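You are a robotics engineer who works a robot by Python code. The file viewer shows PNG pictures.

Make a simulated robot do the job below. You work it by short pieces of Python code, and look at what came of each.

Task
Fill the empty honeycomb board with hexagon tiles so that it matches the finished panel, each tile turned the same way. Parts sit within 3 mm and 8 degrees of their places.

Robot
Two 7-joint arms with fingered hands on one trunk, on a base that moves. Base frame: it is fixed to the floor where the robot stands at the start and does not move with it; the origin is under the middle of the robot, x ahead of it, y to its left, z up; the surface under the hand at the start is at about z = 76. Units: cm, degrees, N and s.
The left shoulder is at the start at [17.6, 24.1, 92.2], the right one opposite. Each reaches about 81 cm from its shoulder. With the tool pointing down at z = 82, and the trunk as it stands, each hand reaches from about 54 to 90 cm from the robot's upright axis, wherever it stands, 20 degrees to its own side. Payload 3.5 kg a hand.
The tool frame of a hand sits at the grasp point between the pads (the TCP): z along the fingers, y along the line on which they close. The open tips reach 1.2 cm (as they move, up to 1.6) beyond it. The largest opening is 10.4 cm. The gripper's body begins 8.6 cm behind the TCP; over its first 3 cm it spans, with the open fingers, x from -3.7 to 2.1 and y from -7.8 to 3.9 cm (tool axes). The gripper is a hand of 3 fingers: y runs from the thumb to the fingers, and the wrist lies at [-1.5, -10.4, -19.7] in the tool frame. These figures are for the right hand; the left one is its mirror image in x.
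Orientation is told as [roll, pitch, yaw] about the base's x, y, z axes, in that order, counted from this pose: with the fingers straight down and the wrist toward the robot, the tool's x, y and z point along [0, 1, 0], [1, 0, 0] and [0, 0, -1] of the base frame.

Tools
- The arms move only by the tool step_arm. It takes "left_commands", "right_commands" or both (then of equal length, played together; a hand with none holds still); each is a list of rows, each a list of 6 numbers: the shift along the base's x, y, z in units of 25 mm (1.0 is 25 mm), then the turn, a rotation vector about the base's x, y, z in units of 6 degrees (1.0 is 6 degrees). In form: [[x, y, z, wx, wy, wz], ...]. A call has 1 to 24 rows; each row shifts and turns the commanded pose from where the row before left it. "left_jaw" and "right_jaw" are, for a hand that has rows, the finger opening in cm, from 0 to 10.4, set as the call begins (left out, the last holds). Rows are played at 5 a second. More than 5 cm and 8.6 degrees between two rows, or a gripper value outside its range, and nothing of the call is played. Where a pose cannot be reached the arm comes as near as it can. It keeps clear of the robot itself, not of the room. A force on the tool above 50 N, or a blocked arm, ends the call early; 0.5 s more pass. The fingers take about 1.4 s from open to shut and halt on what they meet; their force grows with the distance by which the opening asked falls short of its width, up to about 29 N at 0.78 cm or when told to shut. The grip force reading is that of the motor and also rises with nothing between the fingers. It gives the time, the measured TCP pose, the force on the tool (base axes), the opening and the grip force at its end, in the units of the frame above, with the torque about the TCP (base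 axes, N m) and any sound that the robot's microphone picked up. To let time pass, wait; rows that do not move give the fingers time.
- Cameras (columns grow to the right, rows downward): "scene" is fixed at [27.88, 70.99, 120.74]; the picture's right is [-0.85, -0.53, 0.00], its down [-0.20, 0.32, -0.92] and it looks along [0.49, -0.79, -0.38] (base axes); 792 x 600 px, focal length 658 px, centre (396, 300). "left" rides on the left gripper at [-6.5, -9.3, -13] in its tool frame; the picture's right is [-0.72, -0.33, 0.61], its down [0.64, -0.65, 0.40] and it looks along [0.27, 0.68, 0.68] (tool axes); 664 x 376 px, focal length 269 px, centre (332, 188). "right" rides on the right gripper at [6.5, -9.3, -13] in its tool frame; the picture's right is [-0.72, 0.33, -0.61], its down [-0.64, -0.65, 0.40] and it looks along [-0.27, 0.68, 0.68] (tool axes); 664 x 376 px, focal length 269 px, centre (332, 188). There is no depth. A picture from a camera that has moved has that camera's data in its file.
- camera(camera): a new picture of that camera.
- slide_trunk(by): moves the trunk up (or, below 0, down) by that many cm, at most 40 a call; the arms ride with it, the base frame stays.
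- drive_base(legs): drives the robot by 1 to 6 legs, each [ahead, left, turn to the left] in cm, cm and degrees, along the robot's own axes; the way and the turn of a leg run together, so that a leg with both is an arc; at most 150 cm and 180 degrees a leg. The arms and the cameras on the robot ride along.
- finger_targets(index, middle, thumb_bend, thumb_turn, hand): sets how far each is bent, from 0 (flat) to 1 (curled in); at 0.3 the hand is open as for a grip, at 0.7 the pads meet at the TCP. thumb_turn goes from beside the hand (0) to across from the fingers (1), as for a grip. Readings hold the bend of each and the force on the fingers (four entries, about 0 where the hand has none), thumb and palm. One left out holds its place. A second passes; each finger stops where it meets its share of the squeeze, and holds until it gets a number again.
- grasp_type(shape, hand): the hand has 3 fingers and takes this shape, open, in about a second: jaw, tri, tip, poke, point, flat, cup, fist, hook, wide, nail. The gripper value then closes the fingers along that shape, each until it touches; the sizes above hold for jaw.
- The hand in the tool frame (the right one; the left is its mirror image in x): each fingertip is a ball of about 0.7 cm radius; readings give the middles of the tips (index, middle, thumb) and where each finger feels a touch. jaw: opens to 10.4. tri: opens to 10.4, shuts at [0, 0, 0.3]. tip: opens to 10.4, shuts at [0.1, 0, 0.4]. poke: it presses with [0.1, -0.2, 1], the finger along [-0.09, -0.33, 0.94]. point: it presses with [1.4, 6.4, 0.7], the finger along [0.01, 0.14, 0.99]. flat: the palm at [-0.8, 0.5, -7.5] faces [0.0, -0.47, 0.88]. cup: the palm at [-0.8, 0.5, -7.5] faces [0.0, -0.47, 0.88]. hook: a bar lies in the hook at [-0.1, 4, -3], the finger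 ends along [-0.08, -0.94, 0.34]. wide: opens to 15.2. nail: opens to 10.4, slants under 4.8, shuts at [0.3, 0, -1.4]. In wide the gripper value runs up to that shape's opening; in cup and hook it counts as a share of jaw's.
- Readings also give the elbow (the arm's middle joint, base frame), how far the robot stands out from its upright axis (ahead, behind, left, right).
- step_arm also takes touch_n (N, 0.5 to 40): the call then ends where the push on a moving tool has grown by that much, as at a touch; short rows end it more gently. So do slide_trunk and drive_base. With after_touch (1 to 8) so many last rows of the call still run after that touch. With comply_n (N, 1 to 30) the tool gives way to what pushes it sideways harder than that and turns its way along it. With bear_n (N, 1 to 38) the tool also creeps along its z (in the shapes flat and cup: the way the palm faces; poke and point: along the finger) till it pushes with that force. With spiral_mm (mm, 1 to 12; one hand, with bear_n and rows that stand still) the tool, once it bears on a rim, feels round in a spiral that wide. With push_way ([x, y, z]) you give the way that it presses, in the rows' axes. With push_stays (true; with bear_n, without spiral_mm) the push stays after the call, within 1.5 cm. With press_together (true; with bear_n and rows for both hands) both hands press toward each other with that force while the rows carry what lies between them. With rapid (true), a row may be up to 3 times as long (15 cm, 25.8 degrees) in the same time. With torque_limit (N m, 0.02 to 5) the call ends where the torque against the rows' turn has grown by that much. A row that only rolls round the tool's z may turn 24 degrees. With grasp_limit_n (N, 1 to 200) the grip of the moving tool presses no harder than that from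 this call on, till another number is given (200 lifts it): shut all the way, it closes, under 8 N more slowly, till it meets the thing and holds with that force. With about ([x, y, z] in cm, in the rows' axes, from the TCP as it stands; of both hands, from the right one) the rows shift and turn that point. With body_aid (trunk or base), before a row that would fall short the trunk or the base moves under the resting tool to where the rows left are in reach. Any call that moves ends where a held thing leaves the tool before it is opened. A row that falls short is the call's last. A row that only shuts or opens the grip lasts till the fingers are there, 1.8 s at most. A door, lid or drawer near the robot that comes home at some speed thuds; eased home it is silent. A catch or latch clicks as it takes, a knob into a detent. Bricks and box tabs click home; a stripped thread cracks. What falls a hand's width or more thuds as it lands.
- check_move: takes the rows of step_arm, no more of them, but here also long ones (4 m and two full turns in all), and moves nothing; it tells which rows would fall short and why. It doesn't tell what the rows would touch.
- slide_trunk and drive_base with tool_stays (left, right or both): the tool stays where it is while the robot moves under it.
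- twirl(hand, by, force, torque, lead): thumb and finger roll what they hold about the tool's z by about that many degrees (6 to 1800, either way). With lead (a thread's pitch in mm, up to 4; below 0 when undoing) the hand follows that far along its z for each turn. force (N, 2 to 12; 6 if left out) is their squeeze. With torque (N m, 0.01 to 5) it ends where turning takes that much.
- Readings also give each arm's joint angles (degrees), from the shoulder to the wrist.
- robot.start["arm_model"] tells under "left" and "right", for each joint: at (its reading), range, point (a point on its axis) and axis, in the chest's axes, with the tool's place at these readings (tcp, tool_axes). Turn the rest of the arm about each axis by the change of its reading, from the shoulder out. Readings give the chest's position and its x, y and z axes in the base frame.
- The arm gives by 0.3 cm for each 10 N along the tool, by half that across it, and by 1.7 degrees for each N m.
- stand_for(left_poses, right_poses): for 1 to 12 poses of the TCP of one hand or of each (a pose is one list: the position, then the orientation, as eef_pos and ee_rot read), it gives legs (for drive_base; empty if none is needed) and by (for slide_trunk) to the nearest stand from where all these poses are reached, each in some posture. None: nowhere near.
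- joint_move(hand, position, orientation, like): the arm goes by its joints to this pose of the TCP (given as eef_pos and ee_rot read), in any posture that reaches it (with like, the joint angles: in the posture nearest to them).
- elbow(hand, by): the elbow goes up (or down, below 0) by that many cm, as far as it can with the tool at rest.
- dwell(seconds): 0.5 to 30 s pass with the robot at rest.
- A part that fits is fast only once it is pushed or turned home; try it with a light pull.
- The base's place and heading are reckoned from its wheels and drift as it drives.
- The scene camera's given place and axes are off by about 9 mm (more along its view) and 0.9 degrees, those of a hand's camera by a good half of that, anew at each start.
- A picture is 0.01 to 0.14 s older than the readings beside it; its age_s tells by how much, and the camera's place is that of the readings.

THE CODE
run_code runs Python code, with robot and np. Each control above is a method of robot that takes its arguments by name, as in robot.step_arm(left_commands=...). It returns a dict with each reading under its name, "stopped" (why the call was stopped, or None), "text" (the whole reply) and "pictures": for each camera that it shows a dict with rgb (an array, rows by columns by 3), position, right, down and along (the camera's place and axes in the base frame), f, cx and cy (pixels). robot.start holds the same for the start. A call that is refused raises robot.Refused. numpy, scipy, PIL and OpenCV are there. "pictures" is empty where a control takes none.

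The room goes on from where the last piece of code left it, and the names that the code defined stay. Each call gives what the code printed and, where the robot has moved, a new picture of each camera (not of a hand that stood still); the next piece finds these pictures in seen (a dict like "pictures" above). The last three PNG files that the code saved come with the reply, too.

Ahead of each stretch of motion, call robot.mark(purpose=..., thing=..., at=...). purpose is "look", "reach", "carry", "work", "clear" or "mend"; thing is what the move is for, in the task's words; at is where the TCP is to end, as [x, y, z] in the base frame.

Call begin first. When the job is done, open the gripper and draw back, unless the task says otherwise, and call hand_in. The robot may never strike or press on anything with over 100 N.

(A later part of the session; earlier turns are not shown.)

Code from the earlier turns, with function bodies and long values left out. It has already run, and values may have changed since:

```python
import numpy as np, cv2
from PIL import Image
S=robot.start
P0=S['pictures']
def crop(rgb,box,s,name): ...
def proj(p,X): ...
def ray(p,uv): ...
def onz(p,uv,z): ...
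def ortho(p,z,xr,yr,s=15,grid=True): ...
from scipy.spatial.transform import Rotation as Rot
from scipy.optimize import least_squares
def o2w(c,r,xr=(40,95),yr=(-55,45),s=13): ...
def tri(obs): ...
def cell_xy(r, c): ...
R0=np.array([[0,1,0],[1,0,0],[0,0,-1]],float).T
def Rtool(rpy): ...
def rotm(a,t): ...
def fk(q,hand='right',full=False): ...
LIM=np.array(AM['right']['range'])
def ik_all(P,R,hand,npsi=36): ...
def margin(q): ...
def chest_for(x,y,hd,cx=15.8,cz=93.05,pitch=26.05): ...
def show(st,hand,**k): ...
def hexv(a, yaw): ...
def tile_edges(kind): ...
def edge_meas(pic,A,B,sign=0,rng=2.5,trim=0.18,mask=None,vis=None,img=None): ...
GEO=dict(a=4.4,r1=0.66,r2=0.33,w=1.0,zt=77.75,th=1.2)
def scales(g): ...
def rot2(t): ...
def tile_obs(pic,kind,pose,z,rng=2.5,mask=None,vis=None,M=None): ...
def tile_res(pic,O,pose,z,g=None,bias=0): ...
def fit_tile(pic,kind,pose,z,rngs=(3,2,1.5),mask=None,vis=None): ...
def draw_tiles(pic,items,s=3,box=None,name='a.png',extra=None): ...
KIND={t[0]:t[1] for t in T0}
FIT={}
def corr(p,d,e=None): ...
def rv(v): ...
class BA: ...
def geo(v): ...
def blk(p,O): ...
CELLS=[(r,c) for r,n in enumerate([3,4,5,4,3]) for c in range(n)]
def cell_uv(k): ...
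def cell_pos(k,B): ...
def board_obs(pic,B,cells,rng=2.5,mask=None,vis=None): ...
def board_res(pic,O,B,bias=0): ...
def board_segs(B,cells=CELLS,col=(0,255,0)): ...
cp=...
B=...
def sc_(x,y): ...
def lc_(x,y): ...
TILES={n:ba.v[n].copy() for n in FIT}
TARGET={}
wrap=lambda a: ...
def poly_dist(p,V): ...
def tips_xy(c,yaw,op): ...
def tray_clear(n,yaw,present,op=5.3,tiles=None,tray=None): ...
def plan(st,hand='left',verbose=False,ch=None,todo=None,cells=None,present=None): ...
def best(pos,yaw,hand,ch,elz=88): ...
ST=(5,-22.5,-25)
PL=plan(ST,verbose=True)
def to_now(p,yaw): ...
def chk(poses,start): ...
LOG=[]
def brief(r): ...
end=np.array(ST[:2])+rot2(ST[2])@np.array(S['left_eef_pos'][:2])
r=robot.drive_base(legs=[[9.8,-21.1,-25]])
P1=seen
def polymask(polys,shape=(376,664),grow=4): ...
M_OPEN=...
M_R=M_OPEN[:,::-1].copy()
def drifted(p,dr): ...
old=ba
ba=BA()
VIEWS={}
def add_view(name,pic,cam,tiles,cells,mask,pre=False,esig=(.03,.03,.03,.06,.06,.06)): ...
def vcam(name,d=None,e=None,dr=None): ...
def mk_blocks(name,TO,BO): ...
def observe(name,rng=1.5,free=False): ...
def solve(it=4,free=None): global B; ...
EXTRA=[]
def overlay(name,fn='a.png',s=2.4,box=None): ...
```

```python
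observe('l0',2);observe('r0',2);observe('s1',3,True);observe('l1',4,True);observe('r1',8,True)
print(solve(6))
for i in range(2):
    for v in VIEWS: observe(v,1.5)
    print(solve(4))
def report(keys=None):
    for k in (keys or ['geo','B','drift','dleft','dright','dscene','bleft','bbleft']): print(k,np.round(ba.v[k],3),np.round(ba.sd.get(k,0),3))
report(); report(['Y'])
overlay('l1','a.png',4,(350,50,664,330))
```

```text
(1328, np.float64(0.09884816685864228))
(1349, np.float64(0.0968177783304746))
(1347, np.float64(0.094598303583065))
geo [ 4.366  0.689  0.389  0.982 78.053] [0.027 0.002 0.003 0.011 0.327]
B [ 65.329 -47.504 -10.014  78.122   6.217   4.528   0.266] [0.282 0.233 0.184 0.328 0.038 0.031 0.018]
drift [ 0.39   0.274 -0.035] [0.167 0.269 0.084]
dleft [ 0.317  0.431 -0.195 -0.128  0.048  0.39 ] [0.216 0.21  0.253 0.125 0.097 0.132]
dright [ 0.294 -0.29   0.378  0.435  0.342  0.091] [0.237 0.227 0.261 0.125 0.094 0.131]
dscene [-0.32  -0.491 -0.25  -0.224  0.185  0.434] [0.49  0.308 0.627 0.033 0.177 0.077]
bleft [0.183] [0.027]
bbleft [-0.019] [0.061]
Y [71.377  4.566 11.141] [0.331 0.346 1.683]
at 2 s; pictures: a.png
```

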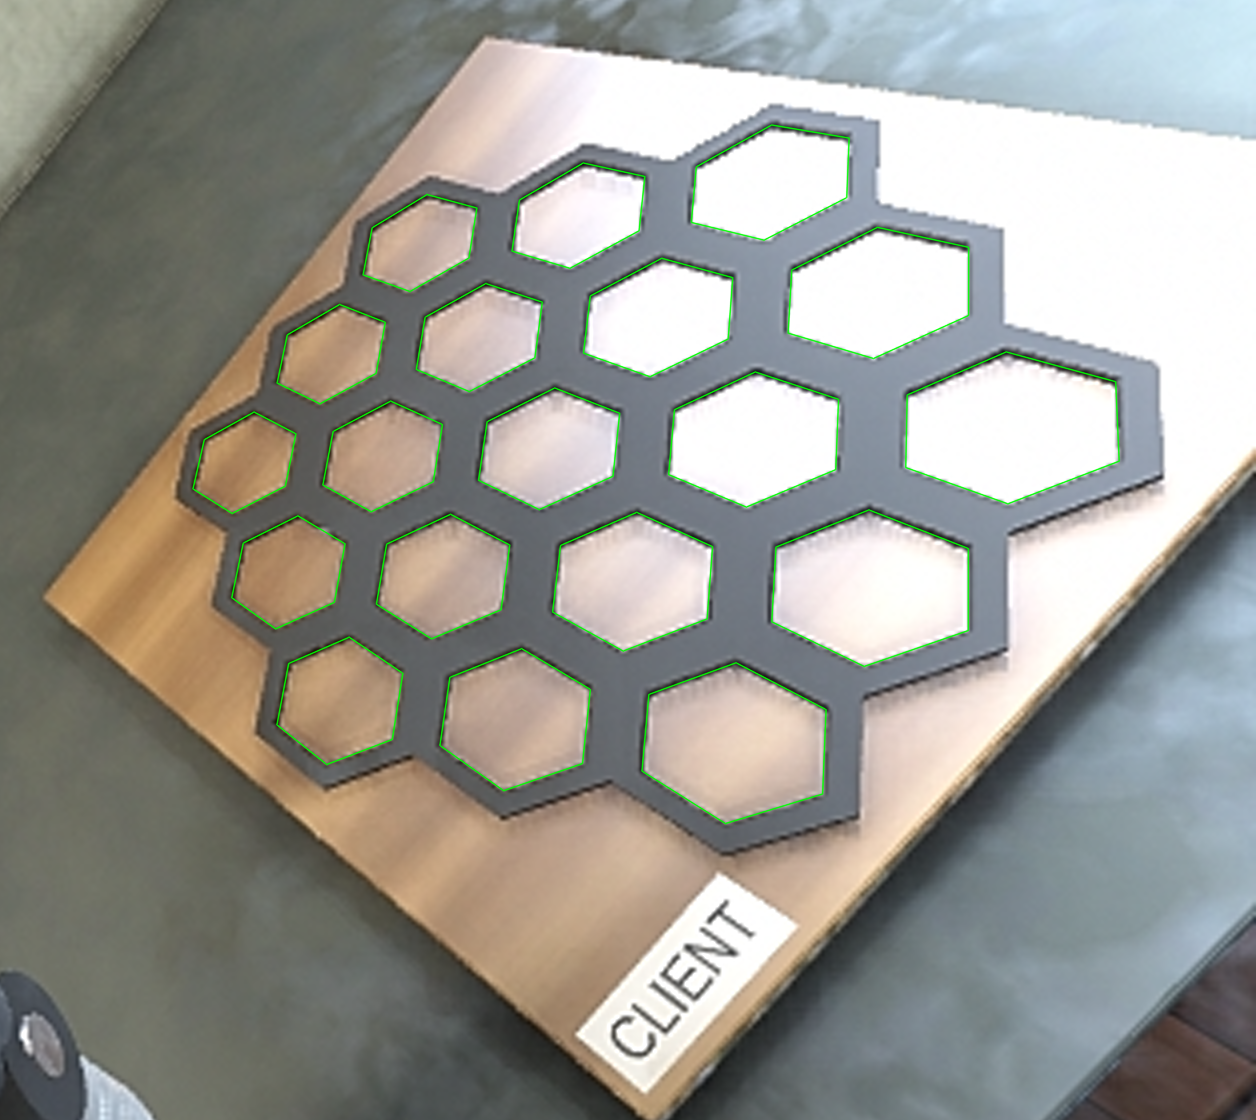

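```python
CUR=LOG[-1]
def pose_of(r): return np.array(r['left_eef_pos'],float), Rot.from_euler('xyz',r['left_ee_rot'],degrees=True)
def yawrot(y): return Rot.from_euler('z',y,degrees=True)
def rows_from(ps,Rs,start=None):
    p0,r0=start or pose_of(CUR); rows=[]
    for p,r in zip(ps,Rs):
        rows.append([*((np.array(p)-p0)/2.5),*((r*r0.inv()).as_rotvec(degrees=True)/6)]); p0,r0=np.array(p),r
    return np.array(rows)
def ease(n,a=0.3):
    t=(np.arange(n)+.5)/n; v=np.minimum(1,np.minimum(t,1-t)/a+0.15); return np.cumsum(v)/v.sum()
def line_to(p,R,n=None,vmax=3.8,wmax=7):
    p0,r0=pose_of(CUR); p=np.array(p,float); w=(R*r0.inv()).as_rotvec(degrees=True)
    if n is None:
        n=1
        while True:
            s=np.diff(np.r_[0,ease(n)]).max()
            if s*np.linalg.norm(p-p0)<=vmax and s*np.linalg.norm(w)<=wmax: break
            n+=1
    s=ease(n); return rows_from([p0+(p-p0)*t for t in s],[Rot.from_rotvec(w*t,degrees=True)*r0 for t in s])
def go(rows,show=True,**k):
    global CUR
    r=robot.step_arm(left_commands=np.array(rows).tolist(),**k); CUR=r; LOG.append(r)
    if show: brief(r)
    return r
t=TILES['Y']
robot.mark(purpose='reach',thing='yellow ring tile',at=[float(t[0]),float(t[1]),78.9])
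r=go(line_to([65.5,-11,94],yawrot(-37)),left_jaw=5.8)
print(r['pictures'].keys())
```

```text
t 4.1 pos [65.57, -10.91, 94.0] rot [0.1, -0.3, -37.1] F [-0.3, 0.6, 0.6] w 5.79 gf 0.1 stop None
   tips [[-0.62, 3.6, 0.41], [1.08, 3.64, 0.4], [-0.01, -3.71, 0.31]] ff [0.0, 0.0, 0.1, 0.0, 0.0, 0.0] q [135.6, 81.7, -62.7, 118.3, 98.9, -95.7, 27.0] elb [49.52, 16.1, 95.35] chest [20.01, -29.49, 92.8]
dict_keys([])
at 4 s; pictures: scene, left
```

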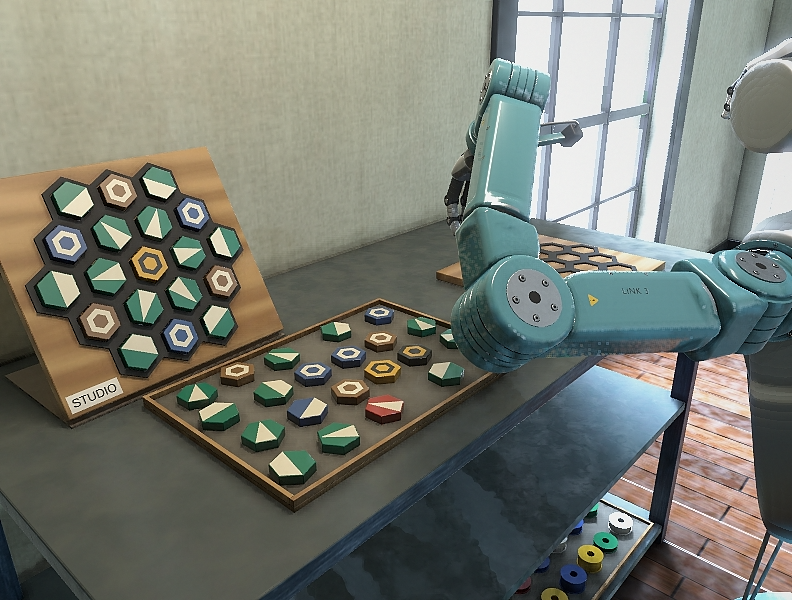

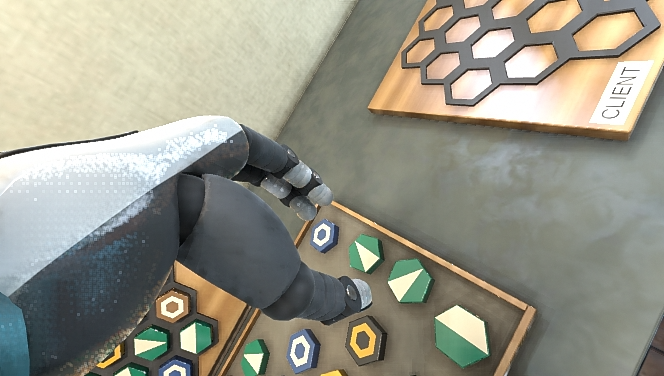

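```python
M_5=polymask([[(0,150),(130,128),(222,113),(250,126),(295,152),(335,190),(330,208),(305,224),(275,198),(250,182),(243,182),(283,220),(305,265),(345,278),(370,282),(374,305),(330,327),(280,321),(250,305),(178,262),(150,310),(85,376),(0,376)]])
def inview(pic,X,mask,mg=8):
    X=np.asarray(X,float)
    if (X-pic['position'])@pic['along']<4: return False
    u=proj(pic,X); H,W=pic['rgb'].shape[:2]
    return mg<u[0]<W-mg and mg<u[1]<H-mg and not mask[int(u[1]),int(u[0])]
INTRAY=list(TILES); EMPTY=list(CELLS)
def add_left(name,pic,mask=M_5,rng=4,maxd=62,skip=()):
    q=corr(pic,ba.v['dleft'])
    tl=[n for n in INTRAY if n not in skip and inview(q,[*TILES[n][:2],GEO['zt']],mask) and np.linalg.norm(TILES[n][:2]-q['position'][:2])<maxd]
    cl=[k for k in EMPTY if inview(q,[*cell_pos(k,B),B[3]],mask,0) and np.linalg.norm(cell_pos(k,B)-q['position'][:2])<maxd]
    add_view(name,pic,'left',tl,cl,mask,esig=(.06,.06,.06,.1,.1,.1)); observe(name,rng,True); out=solve(3); observe(name,1.5); out=solve(2)
    print(name,out,'e',np.round(ba.v['e'+name],2),tl,len(cl))
add_left('l2',seen['left']); report(); report(['Y']); overlay('l2')
def chest_now(r=None):
    r=r or CUR; return np.array(r['chest position']),np.array(r['chest axes']).T
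def sim_ik(poses,q=None):
    c,R=chest_now(); q=np.array(CUR['left_joint angles'] if q is None else q,float); out=[]
    for p,Rr in poses:
        Pd=R.T@(np.array(p)-c); Rd=R.T@Rr.as_matrix()@R0
        for it in range(60):
            P,Rt,pts,axs=fk(q,'left',True)
            e=np.r_[Pd-P,20*Rot.from_matrix(Rd@Rt.T).as_rotvec()]
            if np.linalg.norm(e)<.02: break
            e*=min(1,2/np.linalg.norm(e)); J=np.r_[np.cross(axs,P-pts).T,20*axs.T]
            q=np.clip(q+np.degrees(J.T@np.linalg.solve(J@J.T+.5*np.eye(6),e)),LIM[:,0],LIM[:,1])
        out.append((q.copy(),c+R@pts[3],np.linalg.norm(e)))
    return out
o=sim_ik([([65.57,-10.91,94],yawrot(-37.1))],LOG[0]['left_joint angles']); print(np.round(o[0][0]),np.round(o[0][1],1))
for q,e,err in sim_ik([([*t[:2],83],yawrot(-49)),([*t[:2],79],yawrot(-49)),([*B[:2],83],yawrot(-40)),([*B[:2],79],yawrot(-40))]): print(np.round(q),np.round(e,1),round(err,2))
```

```text
l2 (1573, np.float64(0.09669977074357414)) e [-0.02  0.01 -0.02 -0.06 -0.01 -0.02] ['W2', 'U1', 'U3', 'W5', 'XD', 'W6', 'H6'] 10
geo [ 4.33   0.691  0.391  0.979 78.246] [0.015 0.002 0.002 0.01  0.243]
B [ 65.152 -47.542 -10.083  78.317   6.185   4.504   0.263] [0.194 0.186 0.145 0.243 0.018 0.017 0.013]
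drift [ 0.432  0.138 -0.057] [0.153 0.189 0.068]
dleft [ 0.417  0.396 -0.229 -0.059  0.081  0.413] [0.196 0.193 0.235 0.099 0.083 0.107]
dright [ 0.259 -0.298  0.321  0.381  0.359  0.125] [0.212 0.209 0.246 0.103 0.082 0.109]
dscene [-0.214 -0.672  0.289 -0.215  0.28   0.459] [0.349 0.239 0.402 0.031 0.137 0.06 ]
bleft [0.184] [0.026]
bbleft [-0.014] [0.051]
Y [71.249  4.285 10.925] [0.219 0.224 1.685]
[132.  81. -58. 118.  99. -97.  27.] [49.6 15.8 95.2]
[126. 102. -77. 100. 108. -79. -25.] [40.8 20.5 92. ] 0.0
[123. 105. -82. 102. 108. -71. -28.] [39.6 20.9 91.7] 0.0
[127.  22. -84.  98.  69. -81.  62.] [ 61.1 -12.3  97.8] 0.01
[124.  23. -86. 100.  65. -78.  65.] [ 61.5 -12.   95.8] 0.0
at 4 s; pictures: a.png
```

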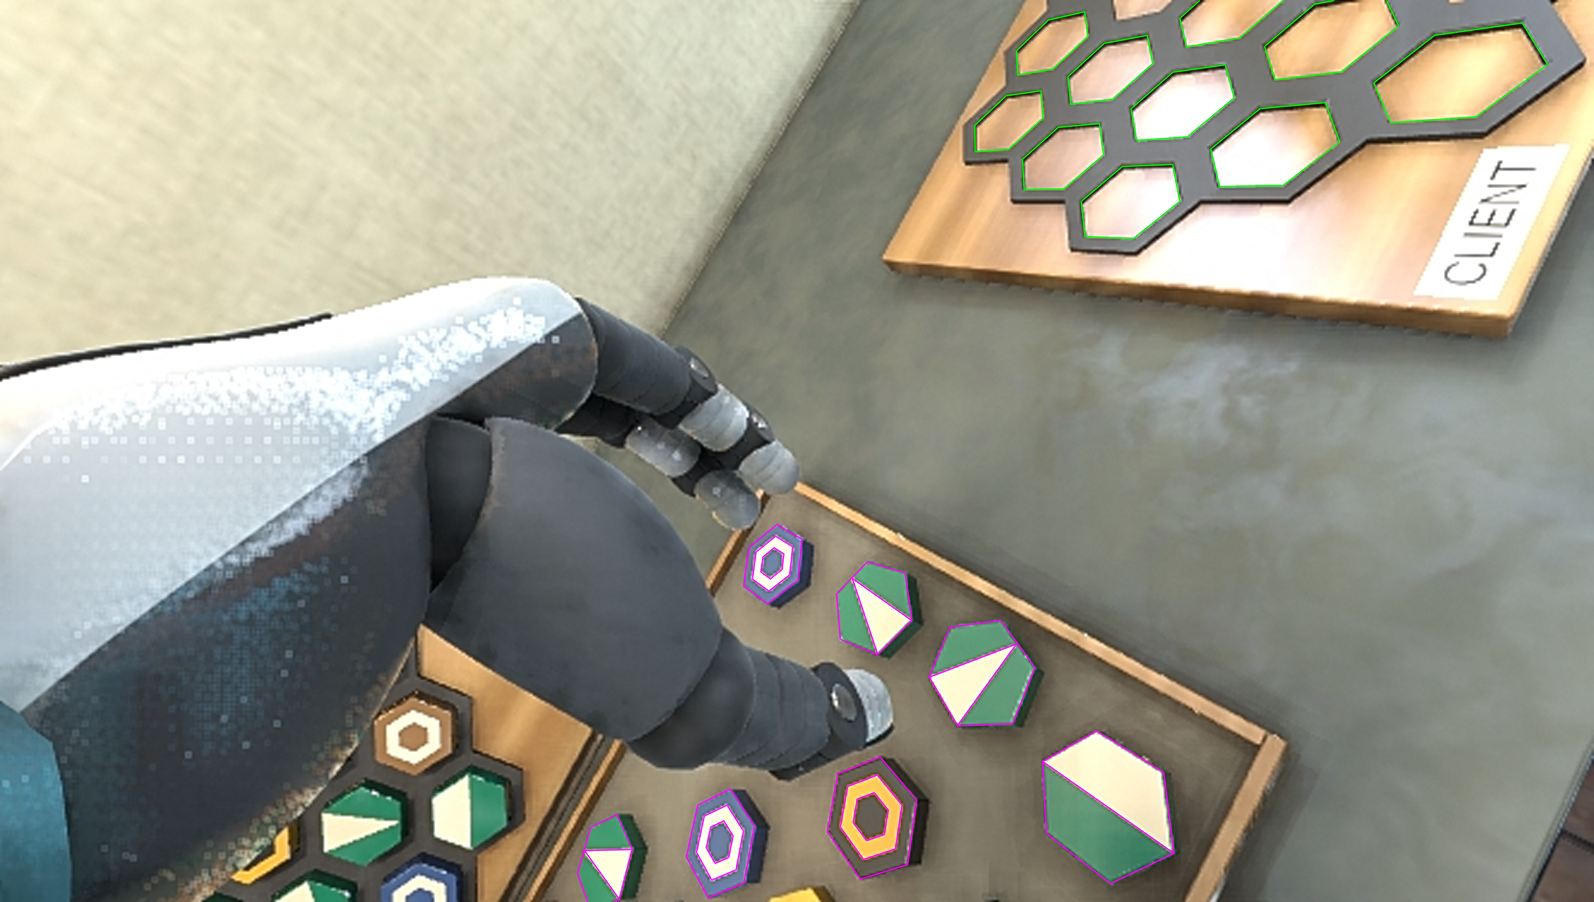

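```python
OFF=np.array([-0.04,0.22])   # tile centre in the hand: along the closing line, across it
def tcp_for(c,yaw,off=None): return np.array(c[:2])-rot2(yaw)@(OFF if off is None else off)
t=TILES['Y']; yw=t[2]-60
r=go(line_to([*tcp_for(t,yw),81.6],yawrot(yw))); print(tcp_for(t,yw),yw)
```

```text
t 6.0 pos [70.98, 4.01, 81.66] rot [0.2, 0.0, -49.0] F [-0.3, 0.7, -0.2] w 5.79 gf 0.0 stop None
   tips [[-0.62, 3.6, 0.41], [1.08, 3.64, 0.4], [-0.01, -3.71, 0.31]] ff [0.0, 0.0, 0.0, 0.0, 0.0, 0.0] q [120.7, 103.6, -75.7, 102.3, 108.5, -74.7, -25.0] elb [39.74, 20.96, 92.4] chest [20.0, -29.48, 92.8]
[71.10902303  4.11105042] -49.07489471940149
at 6 s; pictures: scene, left
```

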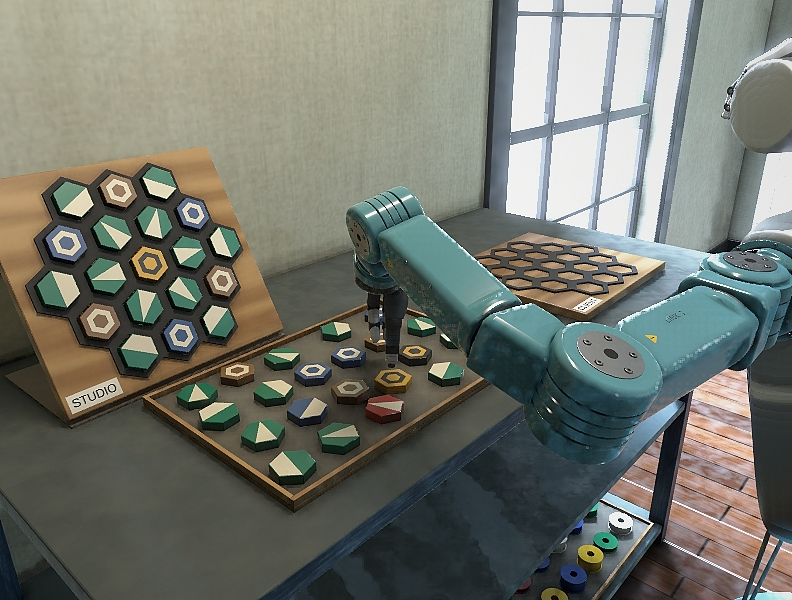

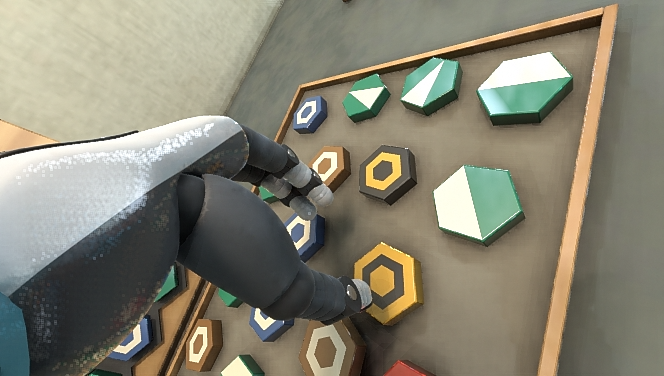

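```python
print(CUR['text'])
P3=seen
a=np.hstack([P1['scene']['rgb'][290:440,290:480],P3['scene']['rgb'][290:440,290:480]])
Image.fromarray(a).resize((a.shape[1]*4,a.shape[0]*4),Image.LANCZOS).save('a.png')
q=corr(P3['left'],ba.v['dleft'])
tips=np.array(CUR['left_fingertips']); Rw=Rtool(CUR['left_ee_rot']); tw=np.array(CUR['left_eef_pos'])+tips@Rw.T
ex=[(p-[0,0,.7],p+[0,0,.7],(255,255,0)) for p in tw]+[(p-[.7,0,0],p+[.7,0,0],(255,255,0)) for p in tw]+[(p-[0,.7,0],p+[0,.7,0],(255,255,0)) for p in tw]
draw_tiles(q,[(KIND[n],TILES[n],GEO['zt']) for n in TILES],3,(170,0,640,376),'b.png',ex)
draw_tiles(corr(P3['scene'],ba.v['dscene']),[(KIND[n],TILES[n],GEO['zt']) for n in TILES],6,(290,290,480,440),'c.png',ex)
```

```text
t: 6.0
left_eef_pos: [70.98, 4.01, 81.66]
left_ee_rot: [0.2, 0.0, -49.0]
left_force: [-0.3, 0.7, -0.2]
left_moment: [-0.03, 0.05, -0.01]
left_grip_width: 5.79
left_grip_force: 0.0
left_shape: jaw
left_bend: [0.48, 0.48, 0.47, 1.0]
left_finger forces: [0.0, 0.0, 0.0, 0.0, 0.0, 0.0]
left_fingertips: [[-0.62, 3.6, 0.41], [1.08, 3.64, 0.4], [-0.01, -3.71, 0.31]]
left_joint angles: [120.7, 103.6, -75.7, 102.3, 108.5, -74.7, -25.0]
left_elbow: [39.74, 20.96, 92.4]
right_eef_pos: [36.88, -69.9, 105.3]
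right_ee_rot: [0.0, 0.0, -24.6]
right_force: [0.6, 0.5, -0.5]
right_moment: [-0.01, -0.03, -0.03]
right_grip_width: 10.36
right_grip_force: 0.1
right_shape: jaw
right_bend: [0.3, 0.3, 0.3, 0.97]
right_finger forces: [0.1, 0.1, 0.0, 0.0, 0.1, 0.0]
right_fingertips: [[0.52, 5.88, 0.34], [-1.12, 5.86, 0.37], [0.02, -5.91, 0.21]]
right_joint angles: [155.6, 59.0, -64.8, 106.6, 99.6, -115.5, 50.1]
right_elbow: [13.05, -79.73, 104.14]
left joints allow a turn about the tool's z of: [70.0, -100.0]
trunk travel left (down, up): [-2.5, 72.9]
robot x, y, heading: [5.13, -22.58, -24.5]
stands out: [55.8, 24.0, 62.1, 55.8]
chest position: [20.0, -29.48, 92.8]
chest axes: [[0.8157, -0.3728, -0.4423], [0.4157, 0.9095, 0.0], [0.4023, -0.1839, 0.8968]]
at 6 s; pictures: a.png, b.png, c.png
```

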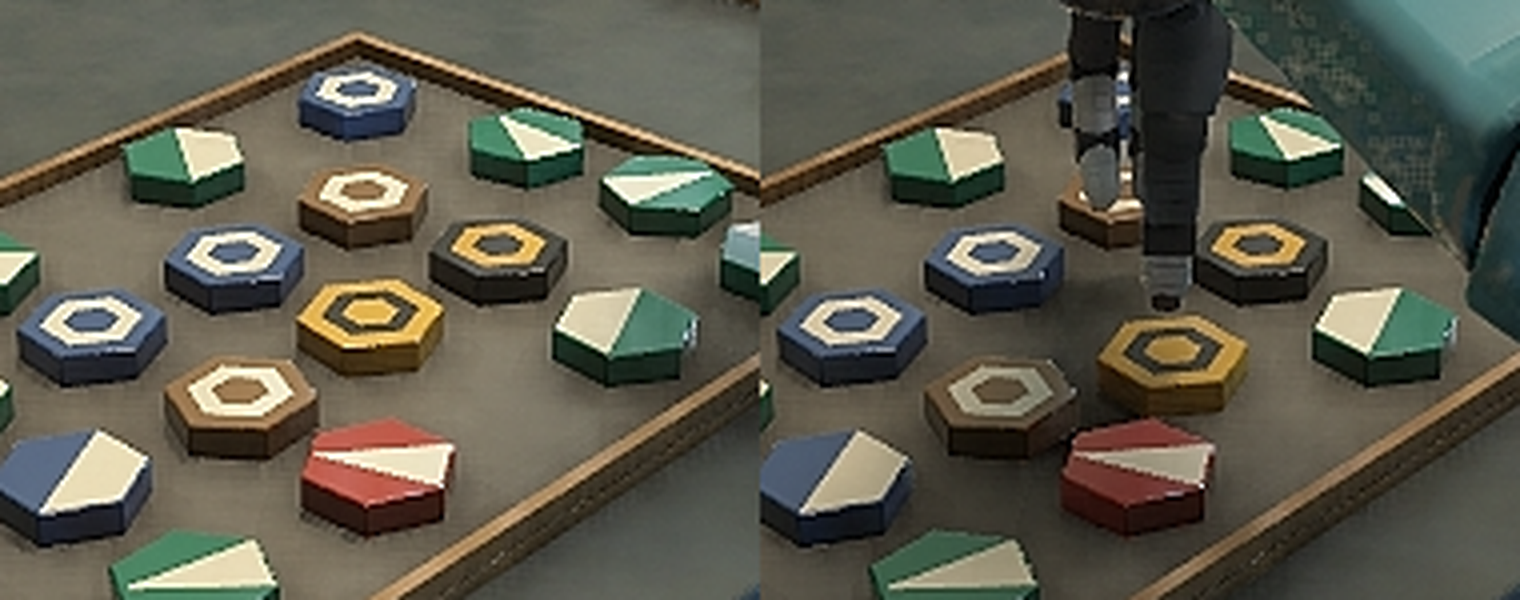

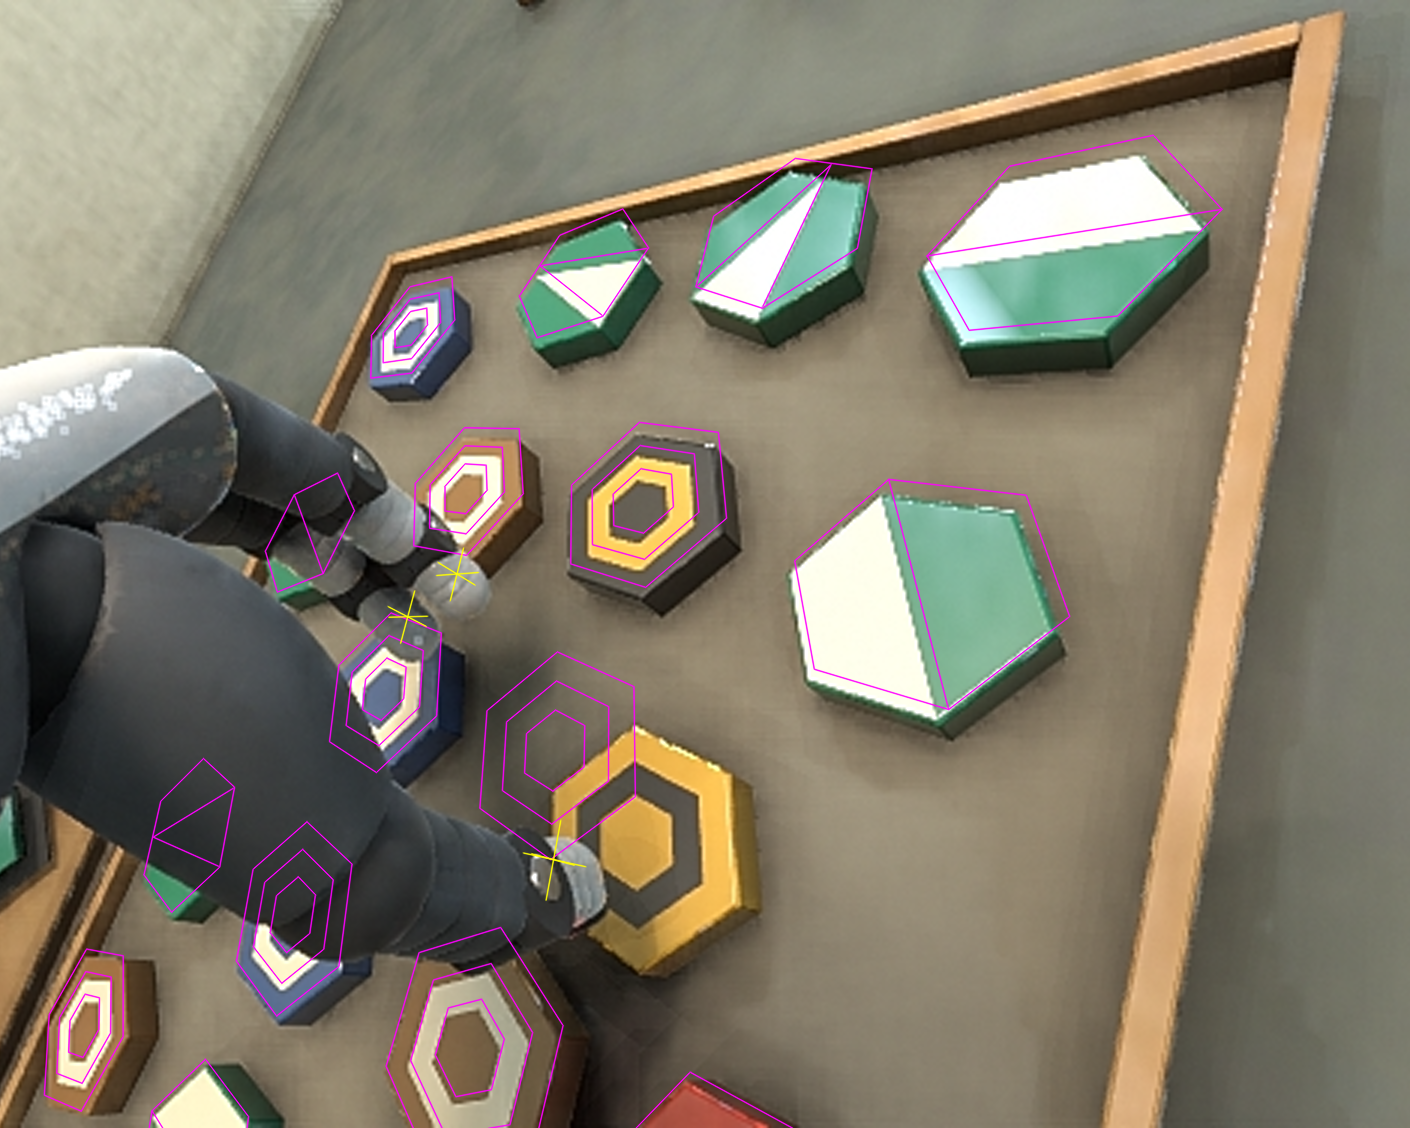

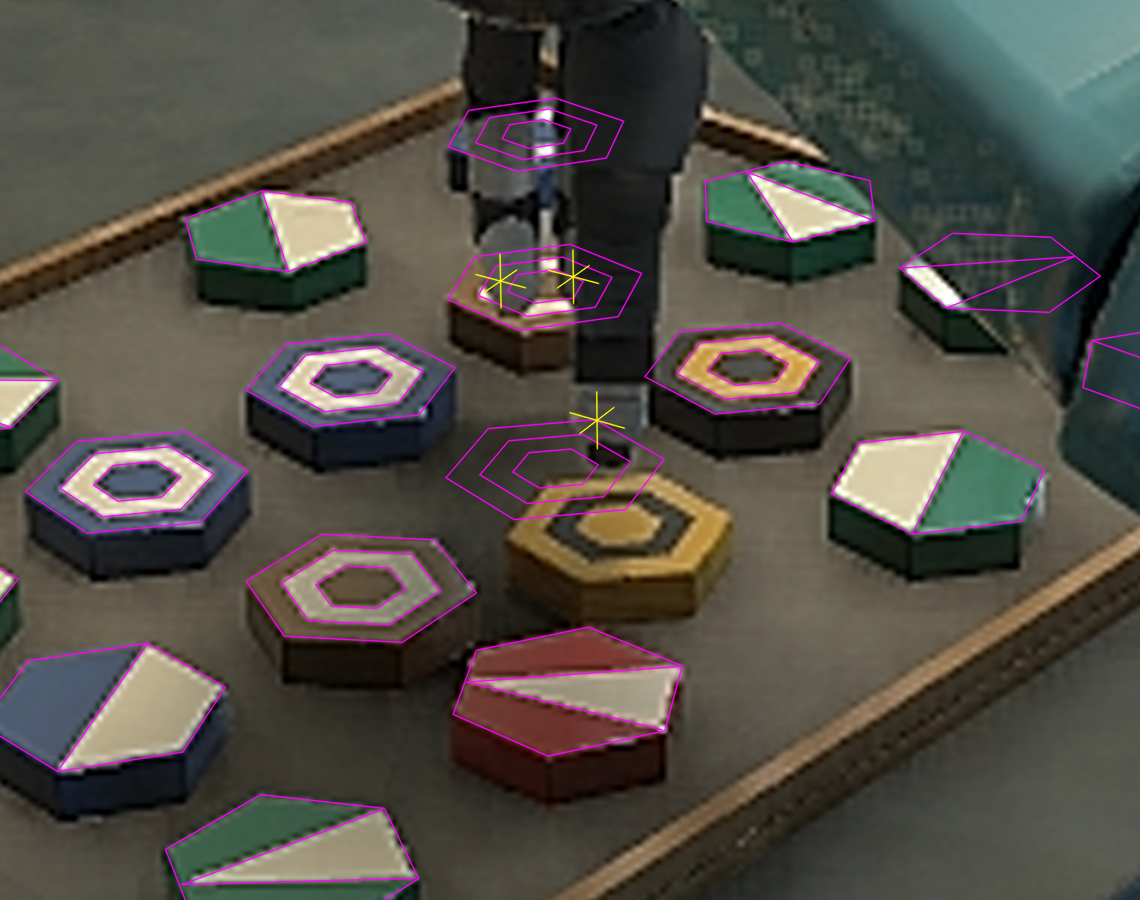

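```python
def retile(old,new,pose):
    KIND[new]=KIND[old]; TILES[new]=np.array(pose,float); ba.add(new,pose,[5,5,50]); INTRAY[INTRAY.index(old)]=new
qs=corr(P3['scene'],ba.v['dscene']); p=onz(qs,[290+618/6,290+523/6],GEO['zt'])
f=fit_tile(qs,'Ryellow',[p[0],p[1],11],GEO['zt']); print(f[:2])
retile('Y','Yb',f[0])
add_left('l3',P3['left'],rng=8,skip=('U3','U2'))
report(); report(['Yb','H5','H6']); overlay('l3','a.png',3,(170,0,640,376))
for v in VIEWS: print(v,np.round(ba.v['e'+v],2))
```

```text
(array([68.63916764,  5.77517532,  9.13871243]), np.float64(0.111926500527975))
l3 (1784, np.float64(0.10371447564074143)) e [-0.05 -0.03  0.05 -0.01 -0.02 -0.04] ['B1', 'U1', 'B2', 'W5', 'B3', 'Yb', 'XD', 'W6', 'H5', 'H6'] 0
geo [ 4.348  0.692  0.392  0.983 78.037] [0.01  0.001 0.001 0.008 0.227]
B [ 65.267 -47.719 -10.188  78.123   6.215   4.526   0.265] [0.157 0.158 0.121 0.228 0.012 0.014 0.013]
drift [ 0.46   0.295 -0.051] [0.15  0.159 0.064]
dleft [ 0.387  0.332 -0.173  0.008  0.133  0.489] [0.187 0.178 0.214 0.085 0.072 0.091]
dright [ 0.392 -0.176  0.382  0.326  0.4    0.203] [0.205 0.185 0.235 0.092 0.075 0.095]
dscene [-0.638 -0.551 -0.025 -0.212  0.396  0.485] [0.303 0.222 0.306 0.03  0.115 0.051]
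bleft [0.158] [0.018]
bbleft [-0.014] [0.051]
Yb [68.876  5.87  11.314] [0.172 0.176 0.657]
H5 [  63.733    0.427 -166.036] [0.171 0.176 0.568]
H6 [61.269 -7.314 79.985] [0.168 0.173 0.471]
l0 [ 0.    0.    0.01 -0.03  0.03  0.03]
r0 [-0.   -0.    0.02  0.01 -0.04 -0.03]
s1 [ 0.  0.  0.  0. -0. -0.]
l1 [-0.   -0.01 -0.01  0.04 -0.02 -0.03]
r1 [ 0.   -0.   -0.02  0.    0.02  0.02]
l2 [ 0.04  0.08 -0.08 -0.04 -0.02 -0.01]
l3 [-0.05 -0.03  0.05 -0.01 -0.02 -0.04]
at 6 s; pictures: a.png
```

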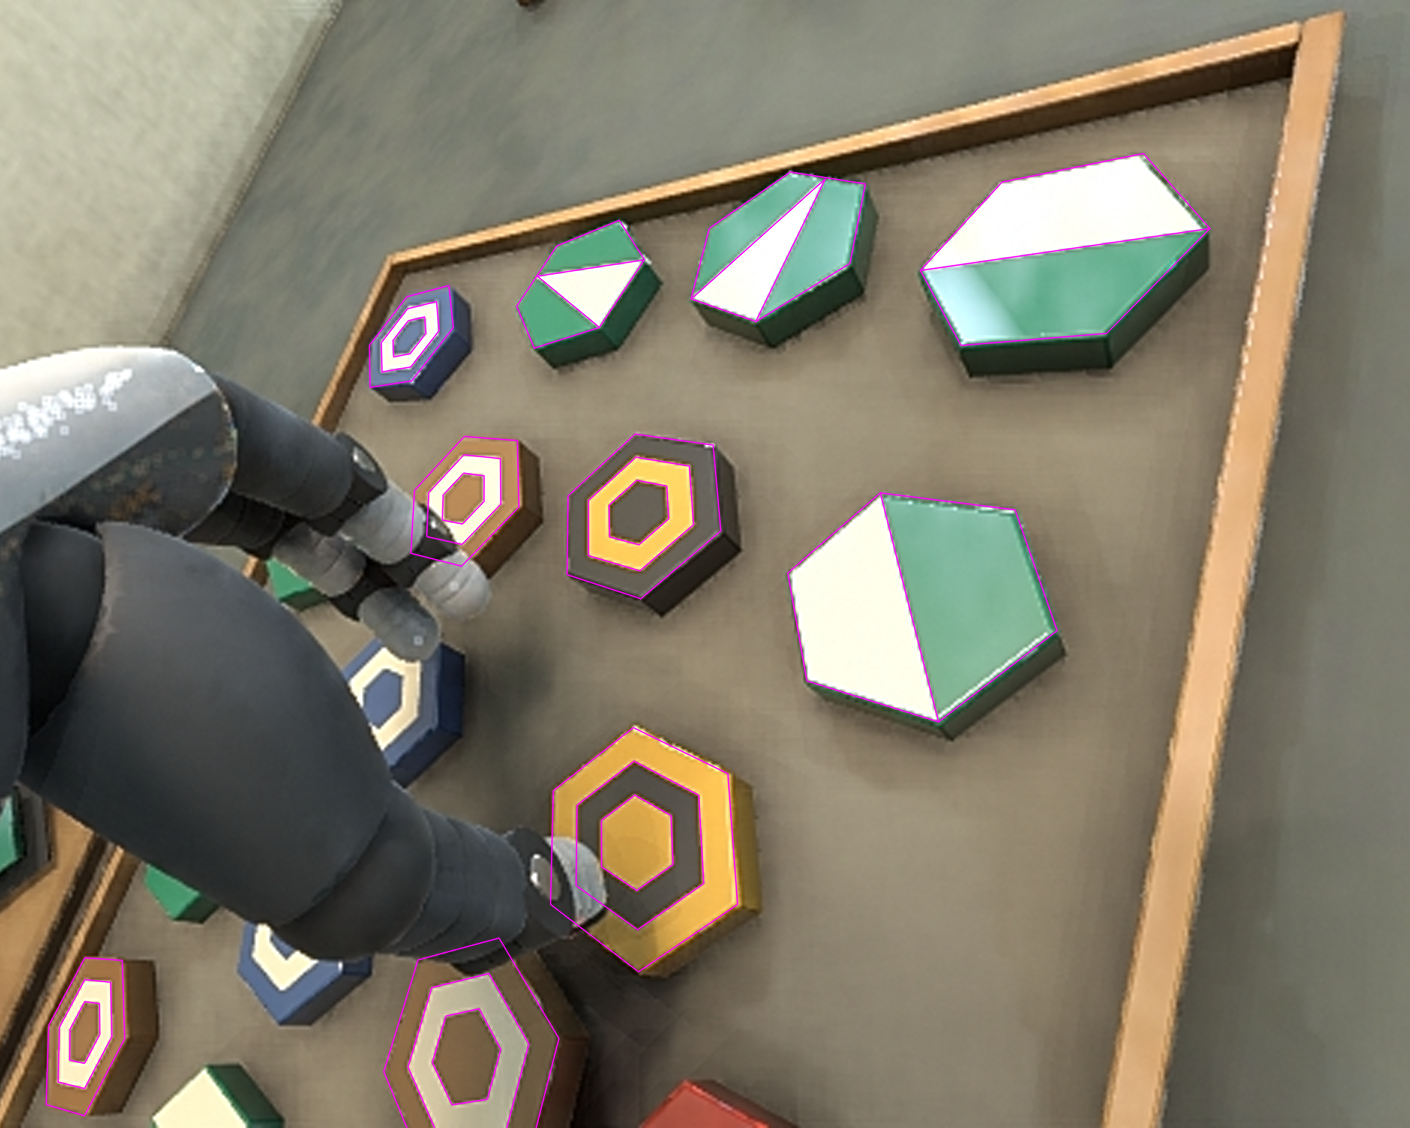

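```python
def tip_world(r): return np.array(r['left_eef_pos'])+np.array(r['left_fingertips'])@Rtool(r['left_ee_rot']).T
def draw_tips(q,r,box,s,name):
    im=cv2.resize(q['rgb'],None,fx=s,fy=s,interpolation=cv2.INTER_CUBIC)
    im=(255*(im/255.)**0.75).astype(np.uint8)
    for p in tip_world(r):
        d=p-q['position']; d/=np.linalg.norm(d); a=np.cross(d,[0,0,1]);a/=np.linalg.norm(a);b=np.cross(d,a)
        c=proj(q,p+0.7*(np.cos(np.linspace(0,6.3,40))[:,None]*a+np.sin(np.linspace(0,6.3,40))[:,None]*b))*s
        cv2.polylines(im,[c.astype(np.int32)],True,(255,255,0),1,cv2.LINE_AA)
    Image.fromarray(im[box[1]*s:box[3]*s,box[0]*s:box[2]*s]).save(name)
draw_tips(vcam('l3'),CUR,(270,160,400,330),7,'a.png')
draw_tips(corr(P3['scene'],ba.v['dscene']),CUR,(355,290,420,380),12,'b.png')
draw_tips(vcam('l1'),LOG[0],(270,140,410,376),5,'c.png')
```

```text
at 6 s; pictures: a.png, b.png, c.png
```

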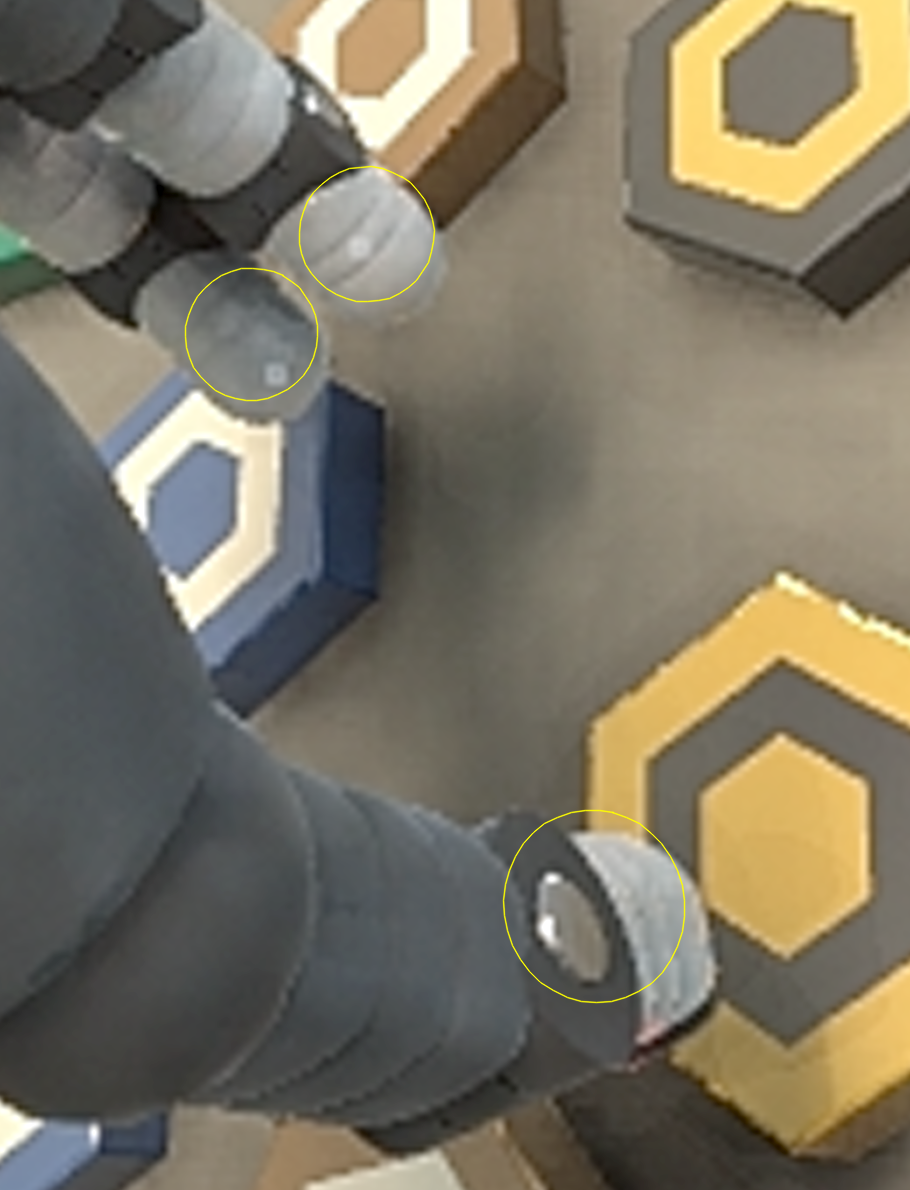

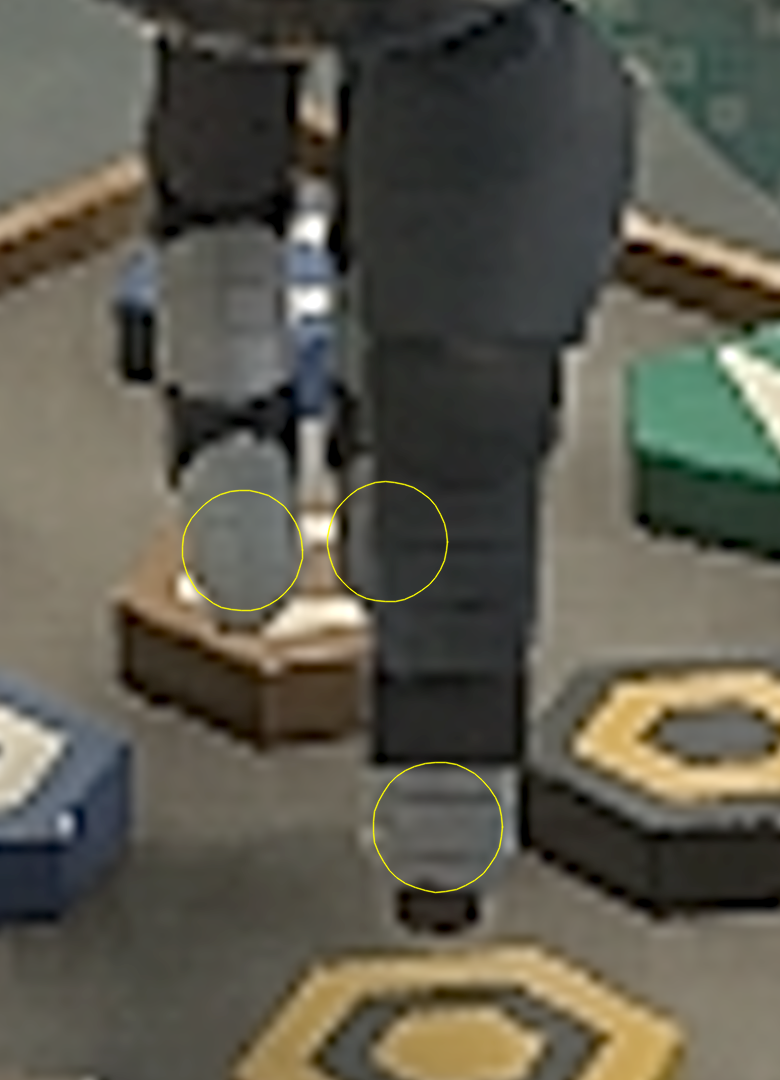

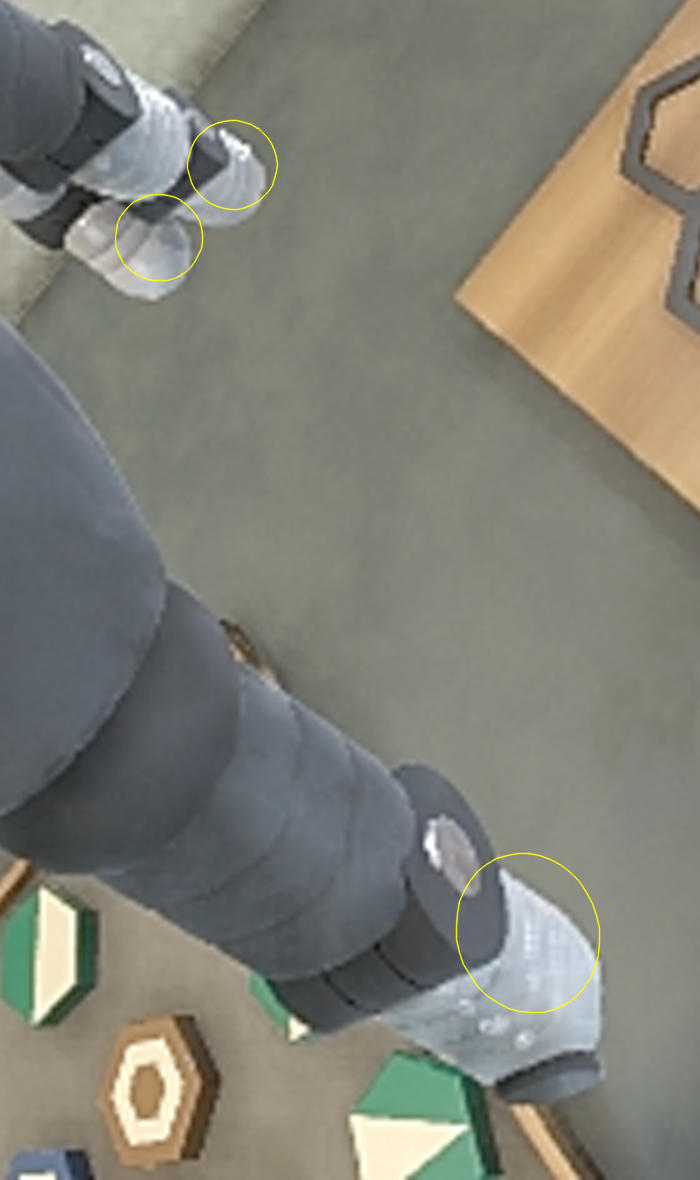

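```python
t=TILES['Yb']; yw=t[2]-60; print(tray_clear('Yb',yw,INTRAY,5.8))
g=tcp_for(t,yw); p0,_=pose_of(CUR)
robot.mark(purpose='reach',thing='yellow ring tile',at=[float(g[0]),float(g[1]),78.2])
ps=[[*(p0[:2]+.55*(g-p0[:2])),81.2],[*g,80.4],[*g,79.7],[*g,79.1],[*g,78.7]]+[[*g,z] for z in np.arange(78.55,77.3,-0.13)]
rows=np.vstack([rows_from(ps,[yawrot(yw)]*len(ps)),[0,0,0.1,0,0,0]])
r=go(rows,touch_n=2.5,after_touch=1); print(g,yw); print(r['text'][:900])
```

```text
(np.float64(0.6803256402767106), 'XW')
t 10.8 pos [68.85, 5.93, 78.15] rot [-0.1, 0.1, -48.4] F [-0.8, -0.3, 0.6] w 5.91 gf 0.1 stop None
   tips [[-0.63, 3.65, 0.42], [1.08, 3.64, 0.4], [-0.01, -3.71, 0.31]] ff [0.1, 0.0, 0.0, 0.0, 0.0, 0.0] q [124.1, 109.9, -84.7, 106.0, 108.3, -70.5, -28.8] elb [36.68, 21.81, 91.49] chest [19.69, -29.38, 93.33]
[68.73675349  5.6947923 ] -48.68604868828422
t: 10.8
left_eef_pos: [68.85, 5.93, 78.15]
left_ee_rot: [-0.1, 0.1, -48.4]
left_force: [-0.8, -0.3, 0.6]
left_moment: [0.0, 0.0, 0.0]
left_grip_width: 5.91
left_grip_force: 0.1
left_shape: jaw
left_bend: [0.47, 0.48, 0.47, 1.0]
left_finger forces: [0.1, 0.0, 0.0, 0.0, 0.0, 0.0]
left_fingertips: [[-0.63, 3.65, 0.42], [1.08, 3.64, 0.4], [-0.01, -3.71, 0.31]]
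left_joint angles: [124.1, 109.9, -84.7, 106.0, 108.3, -70.5, -28.8]
left_elbow: [36.68, 21.81, 91.49]
right_eef_pos: [36.89, -69.9, 105.3]
right_ee_rot: [0.0, -0.1, -24.5]
right_force: [0.4, 0.2, 0.2]
right_moment: [0.02, -0.02, 0.0]
right_grip_width: 10.36
right_grip_force: 0.0
right_shape: jaw
right_bend: [0.3, 0.3, 0.3, 0.97]
right_finger forces: [0.0, 0.0, 0.1, 0.1, 0.0, 0.0]
right_fingertips: [[0.52, 5.88, 0.34], [-1.12, 5.86, 0.37], [0.02, -5.91, 0.21]]
right_joint angles: [154.9, 59.3, -65.1, 107.2, 99.4, -115.0, 50.2]
right_el
at 11 s; pictures: scene, left
```

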